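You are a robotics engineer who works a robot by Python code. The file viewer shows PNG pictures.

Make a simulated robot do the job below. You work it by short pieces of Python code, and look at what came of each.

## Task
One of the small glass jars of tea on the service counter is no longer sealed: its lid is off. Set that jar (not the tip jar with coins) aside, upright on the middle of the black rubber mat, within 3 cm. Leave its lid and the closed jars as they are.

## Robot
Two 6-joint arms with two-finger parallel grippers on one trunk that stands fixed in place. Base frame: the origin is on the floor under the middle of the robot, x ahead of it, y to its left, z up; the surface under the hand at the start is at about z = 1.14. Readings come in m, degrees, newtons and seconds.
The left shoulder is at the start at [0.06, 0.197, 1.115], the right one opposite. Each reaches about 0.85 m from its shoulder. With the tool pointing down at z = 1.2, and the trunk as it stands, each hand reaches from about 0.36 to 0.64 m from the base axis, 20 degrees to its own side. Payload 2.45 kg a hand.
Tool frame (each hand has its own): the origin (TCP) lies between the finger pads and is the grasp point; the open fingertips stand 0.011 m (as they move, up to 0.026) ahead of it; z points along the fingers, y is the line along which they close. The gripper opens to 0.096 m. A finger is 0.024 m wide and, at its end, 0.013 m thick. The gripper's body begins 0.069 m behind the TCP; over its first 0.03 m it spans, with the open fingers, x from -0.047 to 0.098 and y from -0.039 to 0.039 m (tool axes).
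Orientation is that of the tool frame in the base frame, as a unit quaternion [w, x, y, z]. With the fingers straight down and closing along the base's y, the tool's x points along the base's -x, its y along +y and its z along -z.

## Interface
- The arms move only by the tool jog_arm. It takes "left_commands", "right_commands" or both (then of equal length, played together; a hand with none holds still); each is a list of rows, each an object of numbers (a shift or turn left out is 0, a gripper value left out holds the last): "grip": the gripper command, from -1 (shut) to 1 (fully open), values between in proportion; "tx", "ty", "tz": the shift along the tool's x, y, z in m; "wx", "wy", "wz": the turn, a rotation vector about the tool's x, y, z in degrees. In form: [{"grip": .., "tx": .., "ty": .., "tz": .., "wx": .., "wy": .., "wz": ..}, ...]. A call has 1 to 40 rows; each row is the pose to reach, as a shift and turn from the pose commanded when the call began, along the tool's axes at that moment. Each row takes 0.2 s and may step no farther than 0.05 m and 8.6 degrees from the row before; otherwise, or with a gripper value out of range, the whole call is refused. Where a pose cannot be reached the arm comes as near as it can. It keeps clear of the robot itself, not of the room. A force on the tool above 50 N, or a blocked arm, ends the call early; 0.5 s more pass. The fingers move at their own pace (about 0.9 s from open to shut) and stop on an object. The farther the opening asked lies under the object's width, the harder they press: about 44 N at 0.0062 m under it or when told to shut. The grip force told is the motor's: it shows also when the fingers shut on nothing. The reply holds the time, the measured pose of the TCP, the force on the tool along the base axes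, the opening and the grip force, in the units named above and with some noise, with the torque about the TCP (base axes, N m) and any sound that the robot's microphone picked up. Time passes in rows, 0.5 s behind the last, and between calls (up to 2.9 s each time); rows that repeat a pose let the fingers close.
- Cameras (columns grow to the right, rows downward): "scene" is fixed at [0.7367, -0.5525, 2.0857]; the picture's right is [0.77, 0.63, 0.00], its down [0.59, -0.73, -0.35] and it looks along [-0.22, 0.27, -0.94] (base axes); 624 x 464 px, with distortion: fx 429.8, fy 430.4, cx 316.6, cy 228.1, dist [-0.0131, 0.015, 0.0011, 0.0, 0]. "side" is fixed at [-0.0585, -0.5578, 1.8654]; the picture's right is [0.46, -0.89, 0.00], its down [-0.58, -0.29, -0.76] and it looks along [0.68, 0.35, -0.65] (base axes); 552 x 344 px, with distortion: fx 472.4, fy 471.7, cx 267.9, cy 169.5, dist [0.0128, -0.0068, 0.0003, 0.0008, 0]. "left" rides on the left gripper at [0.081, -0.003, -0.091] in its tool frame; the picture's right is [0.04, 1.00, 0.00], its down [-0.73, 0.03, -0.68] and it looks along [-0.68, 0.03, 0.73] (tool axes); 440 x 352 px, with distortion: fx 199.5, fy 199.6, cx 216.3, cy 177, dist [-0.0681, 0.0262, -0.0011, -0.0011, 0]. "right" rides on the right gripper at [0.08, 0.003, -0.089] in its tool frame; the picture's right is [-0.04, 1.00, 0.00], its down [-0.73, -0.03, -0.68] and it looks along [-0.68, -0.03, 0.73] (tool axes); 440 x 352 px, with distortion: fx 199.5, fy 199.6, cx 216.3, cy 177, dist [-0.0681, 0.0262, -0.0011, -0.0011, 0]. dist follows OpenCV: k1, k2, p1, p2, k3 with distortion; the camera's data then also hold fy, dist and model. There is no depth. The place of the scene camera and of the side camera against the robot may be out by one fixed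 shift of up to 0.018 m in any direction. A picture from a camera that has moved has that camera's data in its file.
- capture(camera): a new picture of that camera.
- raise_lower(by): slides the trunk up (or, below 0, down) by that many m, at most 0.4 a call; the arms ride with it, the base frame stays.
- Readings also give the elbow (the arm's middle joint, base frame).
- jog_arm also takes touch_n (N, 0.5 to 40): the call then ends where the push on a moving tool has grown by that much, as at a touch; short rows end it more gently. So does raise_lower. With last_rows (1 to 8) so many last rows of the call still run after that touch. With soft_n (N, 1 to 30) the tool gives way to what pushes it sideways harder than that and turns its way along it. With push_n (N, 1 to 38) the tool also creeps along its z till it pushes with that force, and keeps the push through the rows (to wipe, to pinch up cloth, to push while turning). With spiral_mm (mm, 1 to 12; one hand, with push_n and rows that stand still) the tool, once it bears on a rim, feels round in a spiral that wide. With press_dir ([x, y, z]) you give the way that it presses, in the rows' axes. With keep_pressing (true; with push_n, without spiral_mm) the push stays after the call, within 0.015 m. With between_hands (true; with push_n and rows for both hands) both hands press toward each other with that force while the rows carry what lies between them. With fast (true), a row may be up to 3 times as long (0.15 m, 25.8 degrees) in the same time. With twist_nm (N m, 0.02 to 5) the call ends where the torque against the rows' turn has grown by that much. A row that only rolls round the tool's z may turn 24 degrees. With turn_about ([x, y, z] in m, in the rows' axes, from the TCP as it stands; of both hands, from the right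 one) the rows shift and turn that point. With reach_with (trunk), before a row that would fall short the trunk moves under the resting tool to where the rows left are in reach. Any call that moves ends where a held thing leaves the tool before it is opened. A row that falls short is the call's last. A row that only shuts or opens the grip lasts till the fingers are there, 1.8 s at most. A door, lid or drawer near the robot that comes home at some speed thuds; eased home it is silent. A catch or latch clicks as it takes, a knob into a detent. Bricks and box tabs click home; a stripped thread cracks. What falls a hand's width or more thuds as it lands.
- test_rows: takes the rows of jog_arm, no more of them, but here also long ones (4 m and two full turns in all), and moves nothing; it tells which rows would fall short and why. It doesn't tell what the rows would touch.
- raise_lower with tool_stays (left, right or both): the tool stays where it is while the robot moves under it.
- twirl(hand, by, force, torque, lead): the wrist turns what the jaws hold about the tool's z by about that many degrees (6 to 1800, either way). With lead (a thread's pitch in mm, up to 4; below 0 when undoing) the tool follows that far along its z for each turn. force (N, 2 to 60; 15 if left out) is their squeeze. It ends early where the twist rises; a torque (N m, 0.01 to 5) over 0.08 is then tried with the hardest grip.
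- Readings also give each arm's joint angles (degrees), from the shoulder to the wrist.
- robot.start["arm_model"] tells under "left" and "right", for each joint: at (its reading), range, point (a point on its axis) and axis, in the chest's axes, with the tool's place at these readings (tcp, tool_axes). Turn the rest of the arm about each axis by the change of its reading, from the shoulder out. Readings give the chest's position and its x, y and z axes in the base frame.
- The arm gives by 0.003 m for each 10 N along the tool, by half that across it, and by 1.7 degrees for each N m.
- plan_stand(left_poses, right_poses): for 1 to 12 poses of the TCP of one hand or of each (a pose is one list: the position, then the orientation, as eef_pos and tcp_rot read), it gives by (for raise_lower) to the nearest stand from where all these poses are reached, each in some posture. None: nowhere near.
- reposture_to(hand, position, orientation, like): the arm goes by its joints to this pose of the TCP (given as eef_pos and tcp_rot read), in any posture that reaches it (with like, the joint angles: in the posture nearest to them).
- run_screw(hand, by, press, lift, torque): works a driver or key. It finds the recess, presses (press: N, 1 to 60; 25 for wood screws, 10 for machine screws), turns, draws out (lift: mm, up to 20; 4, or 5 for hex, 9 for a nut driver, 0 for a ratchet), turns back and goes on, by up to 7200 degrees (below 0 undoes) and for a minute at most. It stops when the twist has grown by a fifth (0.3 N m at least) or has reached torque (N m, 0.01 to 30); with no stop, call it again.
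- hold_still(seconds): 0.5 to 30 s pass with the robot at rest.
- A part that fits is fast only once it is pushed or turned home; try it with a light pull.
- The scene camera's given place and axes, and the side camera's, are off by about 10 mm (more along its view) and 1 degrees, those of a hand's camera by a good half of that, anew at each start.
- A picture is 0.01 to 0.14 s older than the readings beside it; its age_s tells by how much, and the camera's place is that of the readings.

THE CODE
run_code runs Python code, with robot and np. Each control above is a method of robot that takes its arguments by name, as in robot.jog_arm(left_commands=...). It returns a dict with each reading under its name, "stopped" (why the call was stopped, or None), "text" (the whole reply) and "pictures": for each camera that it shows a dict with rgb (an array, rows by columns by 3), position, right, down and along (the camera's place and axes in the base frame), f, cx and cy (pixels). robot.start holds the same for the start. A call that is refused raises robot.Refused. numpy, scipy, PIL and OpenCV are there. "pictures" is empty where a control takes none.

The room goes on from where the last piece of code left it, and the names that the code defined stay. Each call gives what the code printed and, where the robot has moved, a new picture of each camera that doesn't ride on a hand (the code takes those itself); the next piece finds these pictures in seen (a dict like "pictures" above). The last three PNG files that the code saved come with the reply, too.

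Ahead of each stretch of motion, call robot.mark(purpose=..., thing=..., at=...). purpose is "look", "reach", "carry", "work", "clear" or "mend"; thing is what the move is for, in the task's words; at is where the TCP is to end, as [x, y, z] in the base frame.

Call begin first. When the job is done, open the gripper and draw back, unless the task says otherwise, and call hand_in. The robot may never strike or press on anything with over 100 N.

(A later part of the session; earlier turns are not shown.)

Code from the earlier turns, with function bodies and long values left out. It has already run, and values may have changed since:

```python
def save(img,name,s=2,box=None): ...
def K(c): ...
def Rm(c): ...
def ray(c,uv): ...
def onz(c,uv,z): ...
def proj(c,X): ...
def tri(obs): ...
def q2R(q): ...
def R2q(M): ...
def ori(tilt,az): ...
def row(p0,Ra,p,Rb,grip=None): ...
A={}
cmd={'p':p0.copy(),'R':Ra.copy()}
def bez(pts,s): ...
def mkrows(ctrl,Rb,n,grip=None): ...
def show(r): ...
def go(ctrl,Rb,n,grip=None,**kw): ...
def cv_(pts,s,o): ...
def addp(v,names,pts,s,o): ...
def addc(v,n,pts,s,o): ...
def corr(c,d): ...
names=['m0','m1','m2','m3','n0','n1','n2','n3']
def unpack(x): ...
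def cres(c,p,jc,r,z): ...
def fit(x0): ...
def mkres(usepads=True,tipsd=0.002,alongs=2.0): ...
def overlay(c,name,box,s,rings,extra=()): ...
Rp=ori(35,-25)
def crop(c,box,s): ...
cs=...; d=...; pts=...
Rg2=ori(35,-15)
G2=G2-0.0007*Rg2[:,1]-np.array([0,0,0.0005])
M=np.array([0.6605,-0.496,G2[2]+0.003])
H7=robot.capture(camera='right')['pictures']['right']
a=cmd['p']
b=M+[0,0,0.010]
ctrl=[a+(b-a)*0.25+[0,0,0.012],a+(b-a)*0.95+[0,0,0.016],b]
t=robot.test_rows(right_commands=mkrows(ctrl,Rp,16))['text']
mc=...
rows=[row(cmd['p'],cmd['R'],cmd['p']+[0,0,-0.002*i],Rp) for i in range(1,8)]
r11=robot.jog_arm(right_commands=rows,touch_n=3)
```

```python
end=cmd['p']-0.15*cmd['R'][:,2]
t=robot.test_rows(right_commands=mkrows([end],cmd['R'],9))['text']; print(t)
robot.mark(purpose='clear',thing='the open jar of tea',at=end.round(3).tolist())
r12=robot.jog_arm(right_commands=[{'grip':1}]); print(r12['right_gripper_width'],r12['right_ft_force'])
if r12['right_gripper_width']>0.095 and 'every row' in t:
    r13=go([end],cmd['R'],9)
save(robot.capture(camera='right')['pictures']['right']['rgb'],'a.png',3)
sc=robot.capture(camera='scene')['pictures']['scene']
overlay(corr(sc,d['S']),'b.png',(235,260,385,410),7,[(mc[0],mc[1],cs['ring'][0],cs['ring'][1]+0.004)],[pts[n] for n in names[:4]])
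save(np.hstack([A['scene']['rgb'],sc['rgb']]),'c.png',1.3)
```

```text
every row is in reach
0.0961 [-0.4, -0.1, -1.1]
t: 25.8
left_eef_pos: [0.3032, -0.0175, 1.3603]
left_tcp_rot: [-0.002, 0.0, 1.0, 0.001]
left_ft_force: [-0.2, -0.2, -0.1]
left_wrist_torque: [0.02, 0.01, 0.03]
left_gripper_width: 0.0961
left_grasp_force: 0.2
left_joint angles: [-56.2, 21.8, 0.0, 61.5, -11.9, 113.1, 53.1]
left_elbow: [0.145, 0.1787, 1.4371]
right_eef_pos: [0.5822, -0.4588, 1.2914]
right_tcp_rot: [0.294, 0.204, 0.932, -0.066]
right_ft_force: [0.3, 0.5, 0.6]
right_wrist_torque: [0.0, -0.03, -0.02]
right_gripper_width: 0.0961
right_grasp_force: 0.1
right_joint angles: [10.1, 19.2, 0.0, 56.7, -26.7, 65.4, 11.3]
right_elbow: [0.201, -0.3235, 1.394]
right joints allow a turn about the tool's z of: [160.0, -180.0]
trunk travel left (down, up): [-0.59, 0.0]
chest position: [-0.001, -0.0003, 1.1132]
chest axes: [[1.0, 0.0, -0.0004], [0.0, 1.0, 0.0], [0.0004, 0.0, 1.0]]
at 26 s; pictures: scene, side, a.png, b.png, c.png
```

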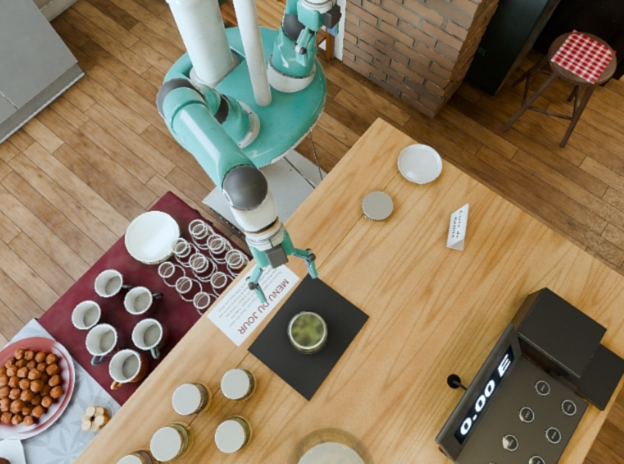

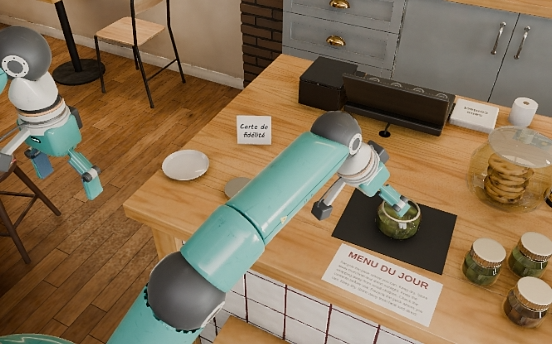

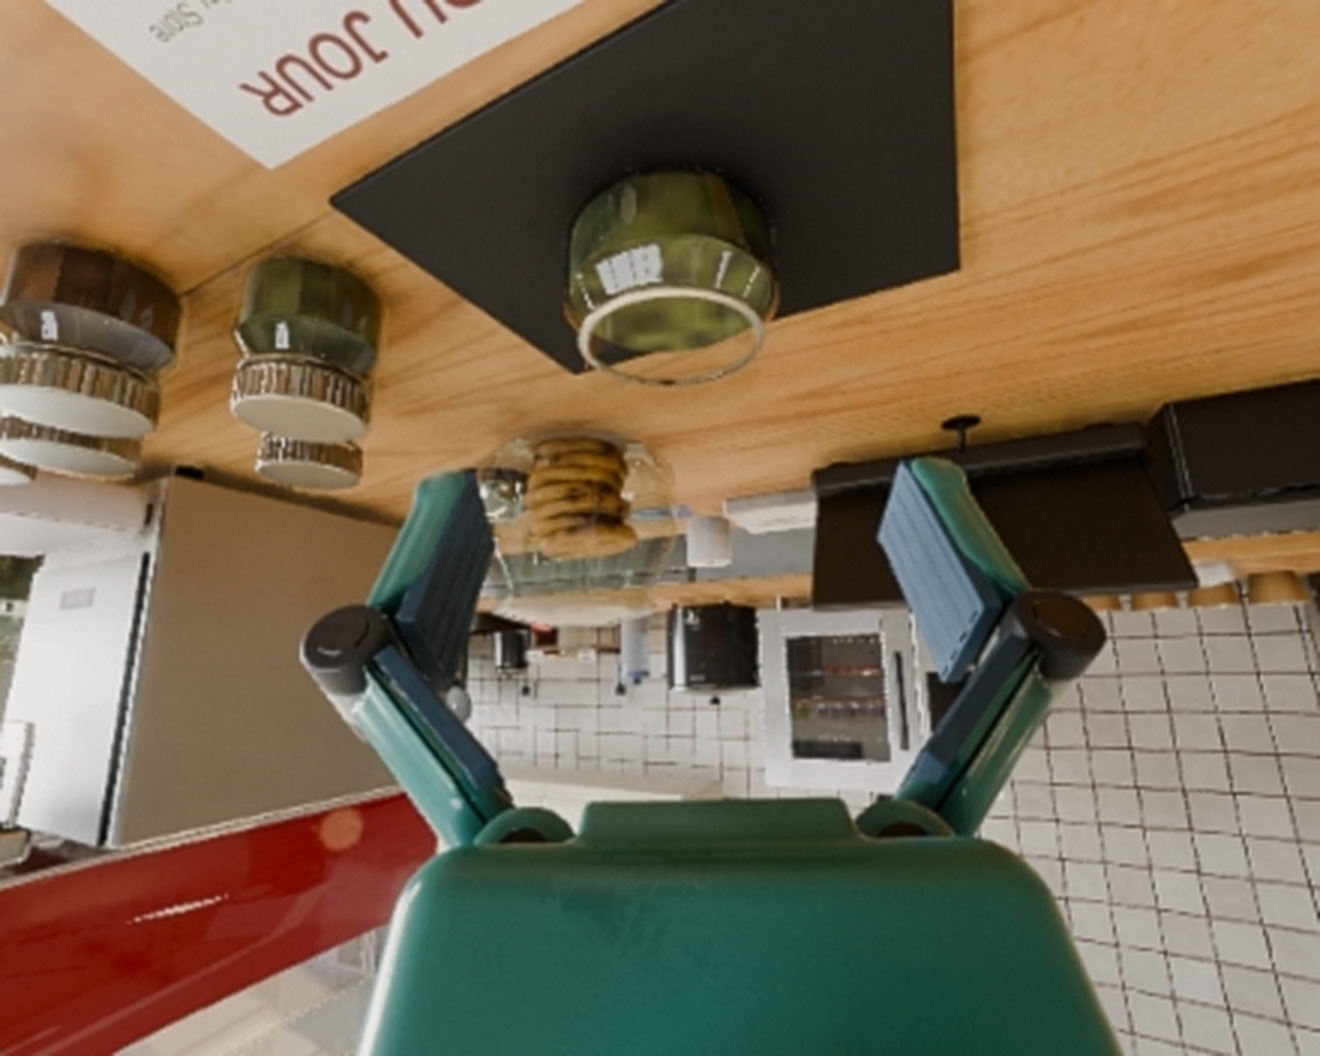

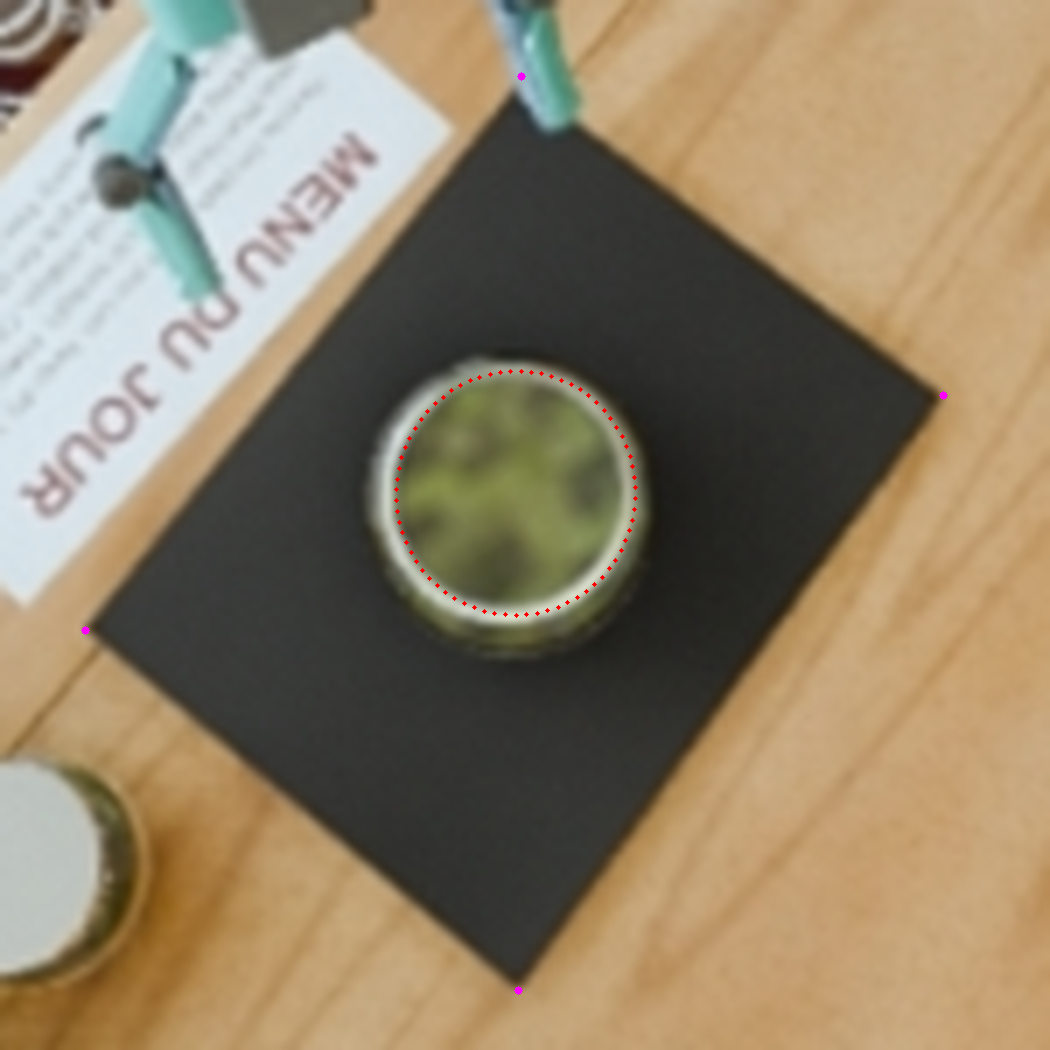

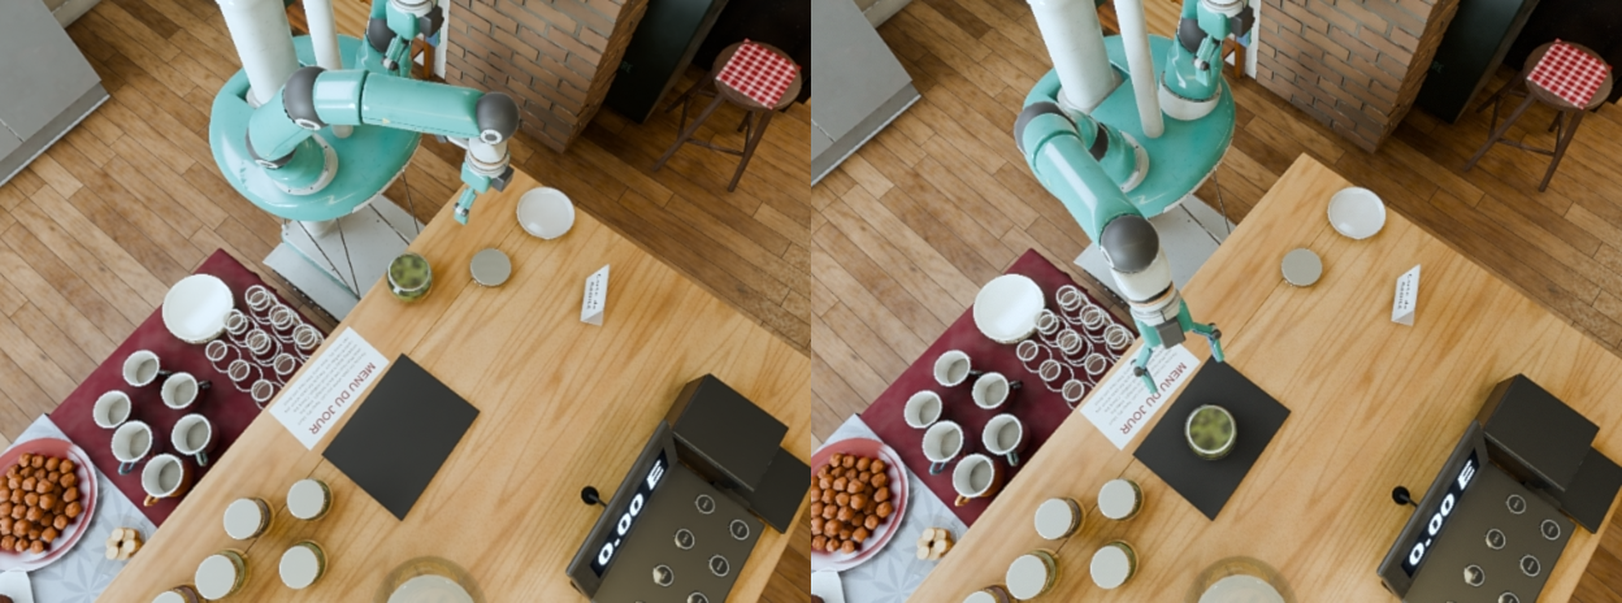

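Request:
hand_in()

```text
Handed in.
```

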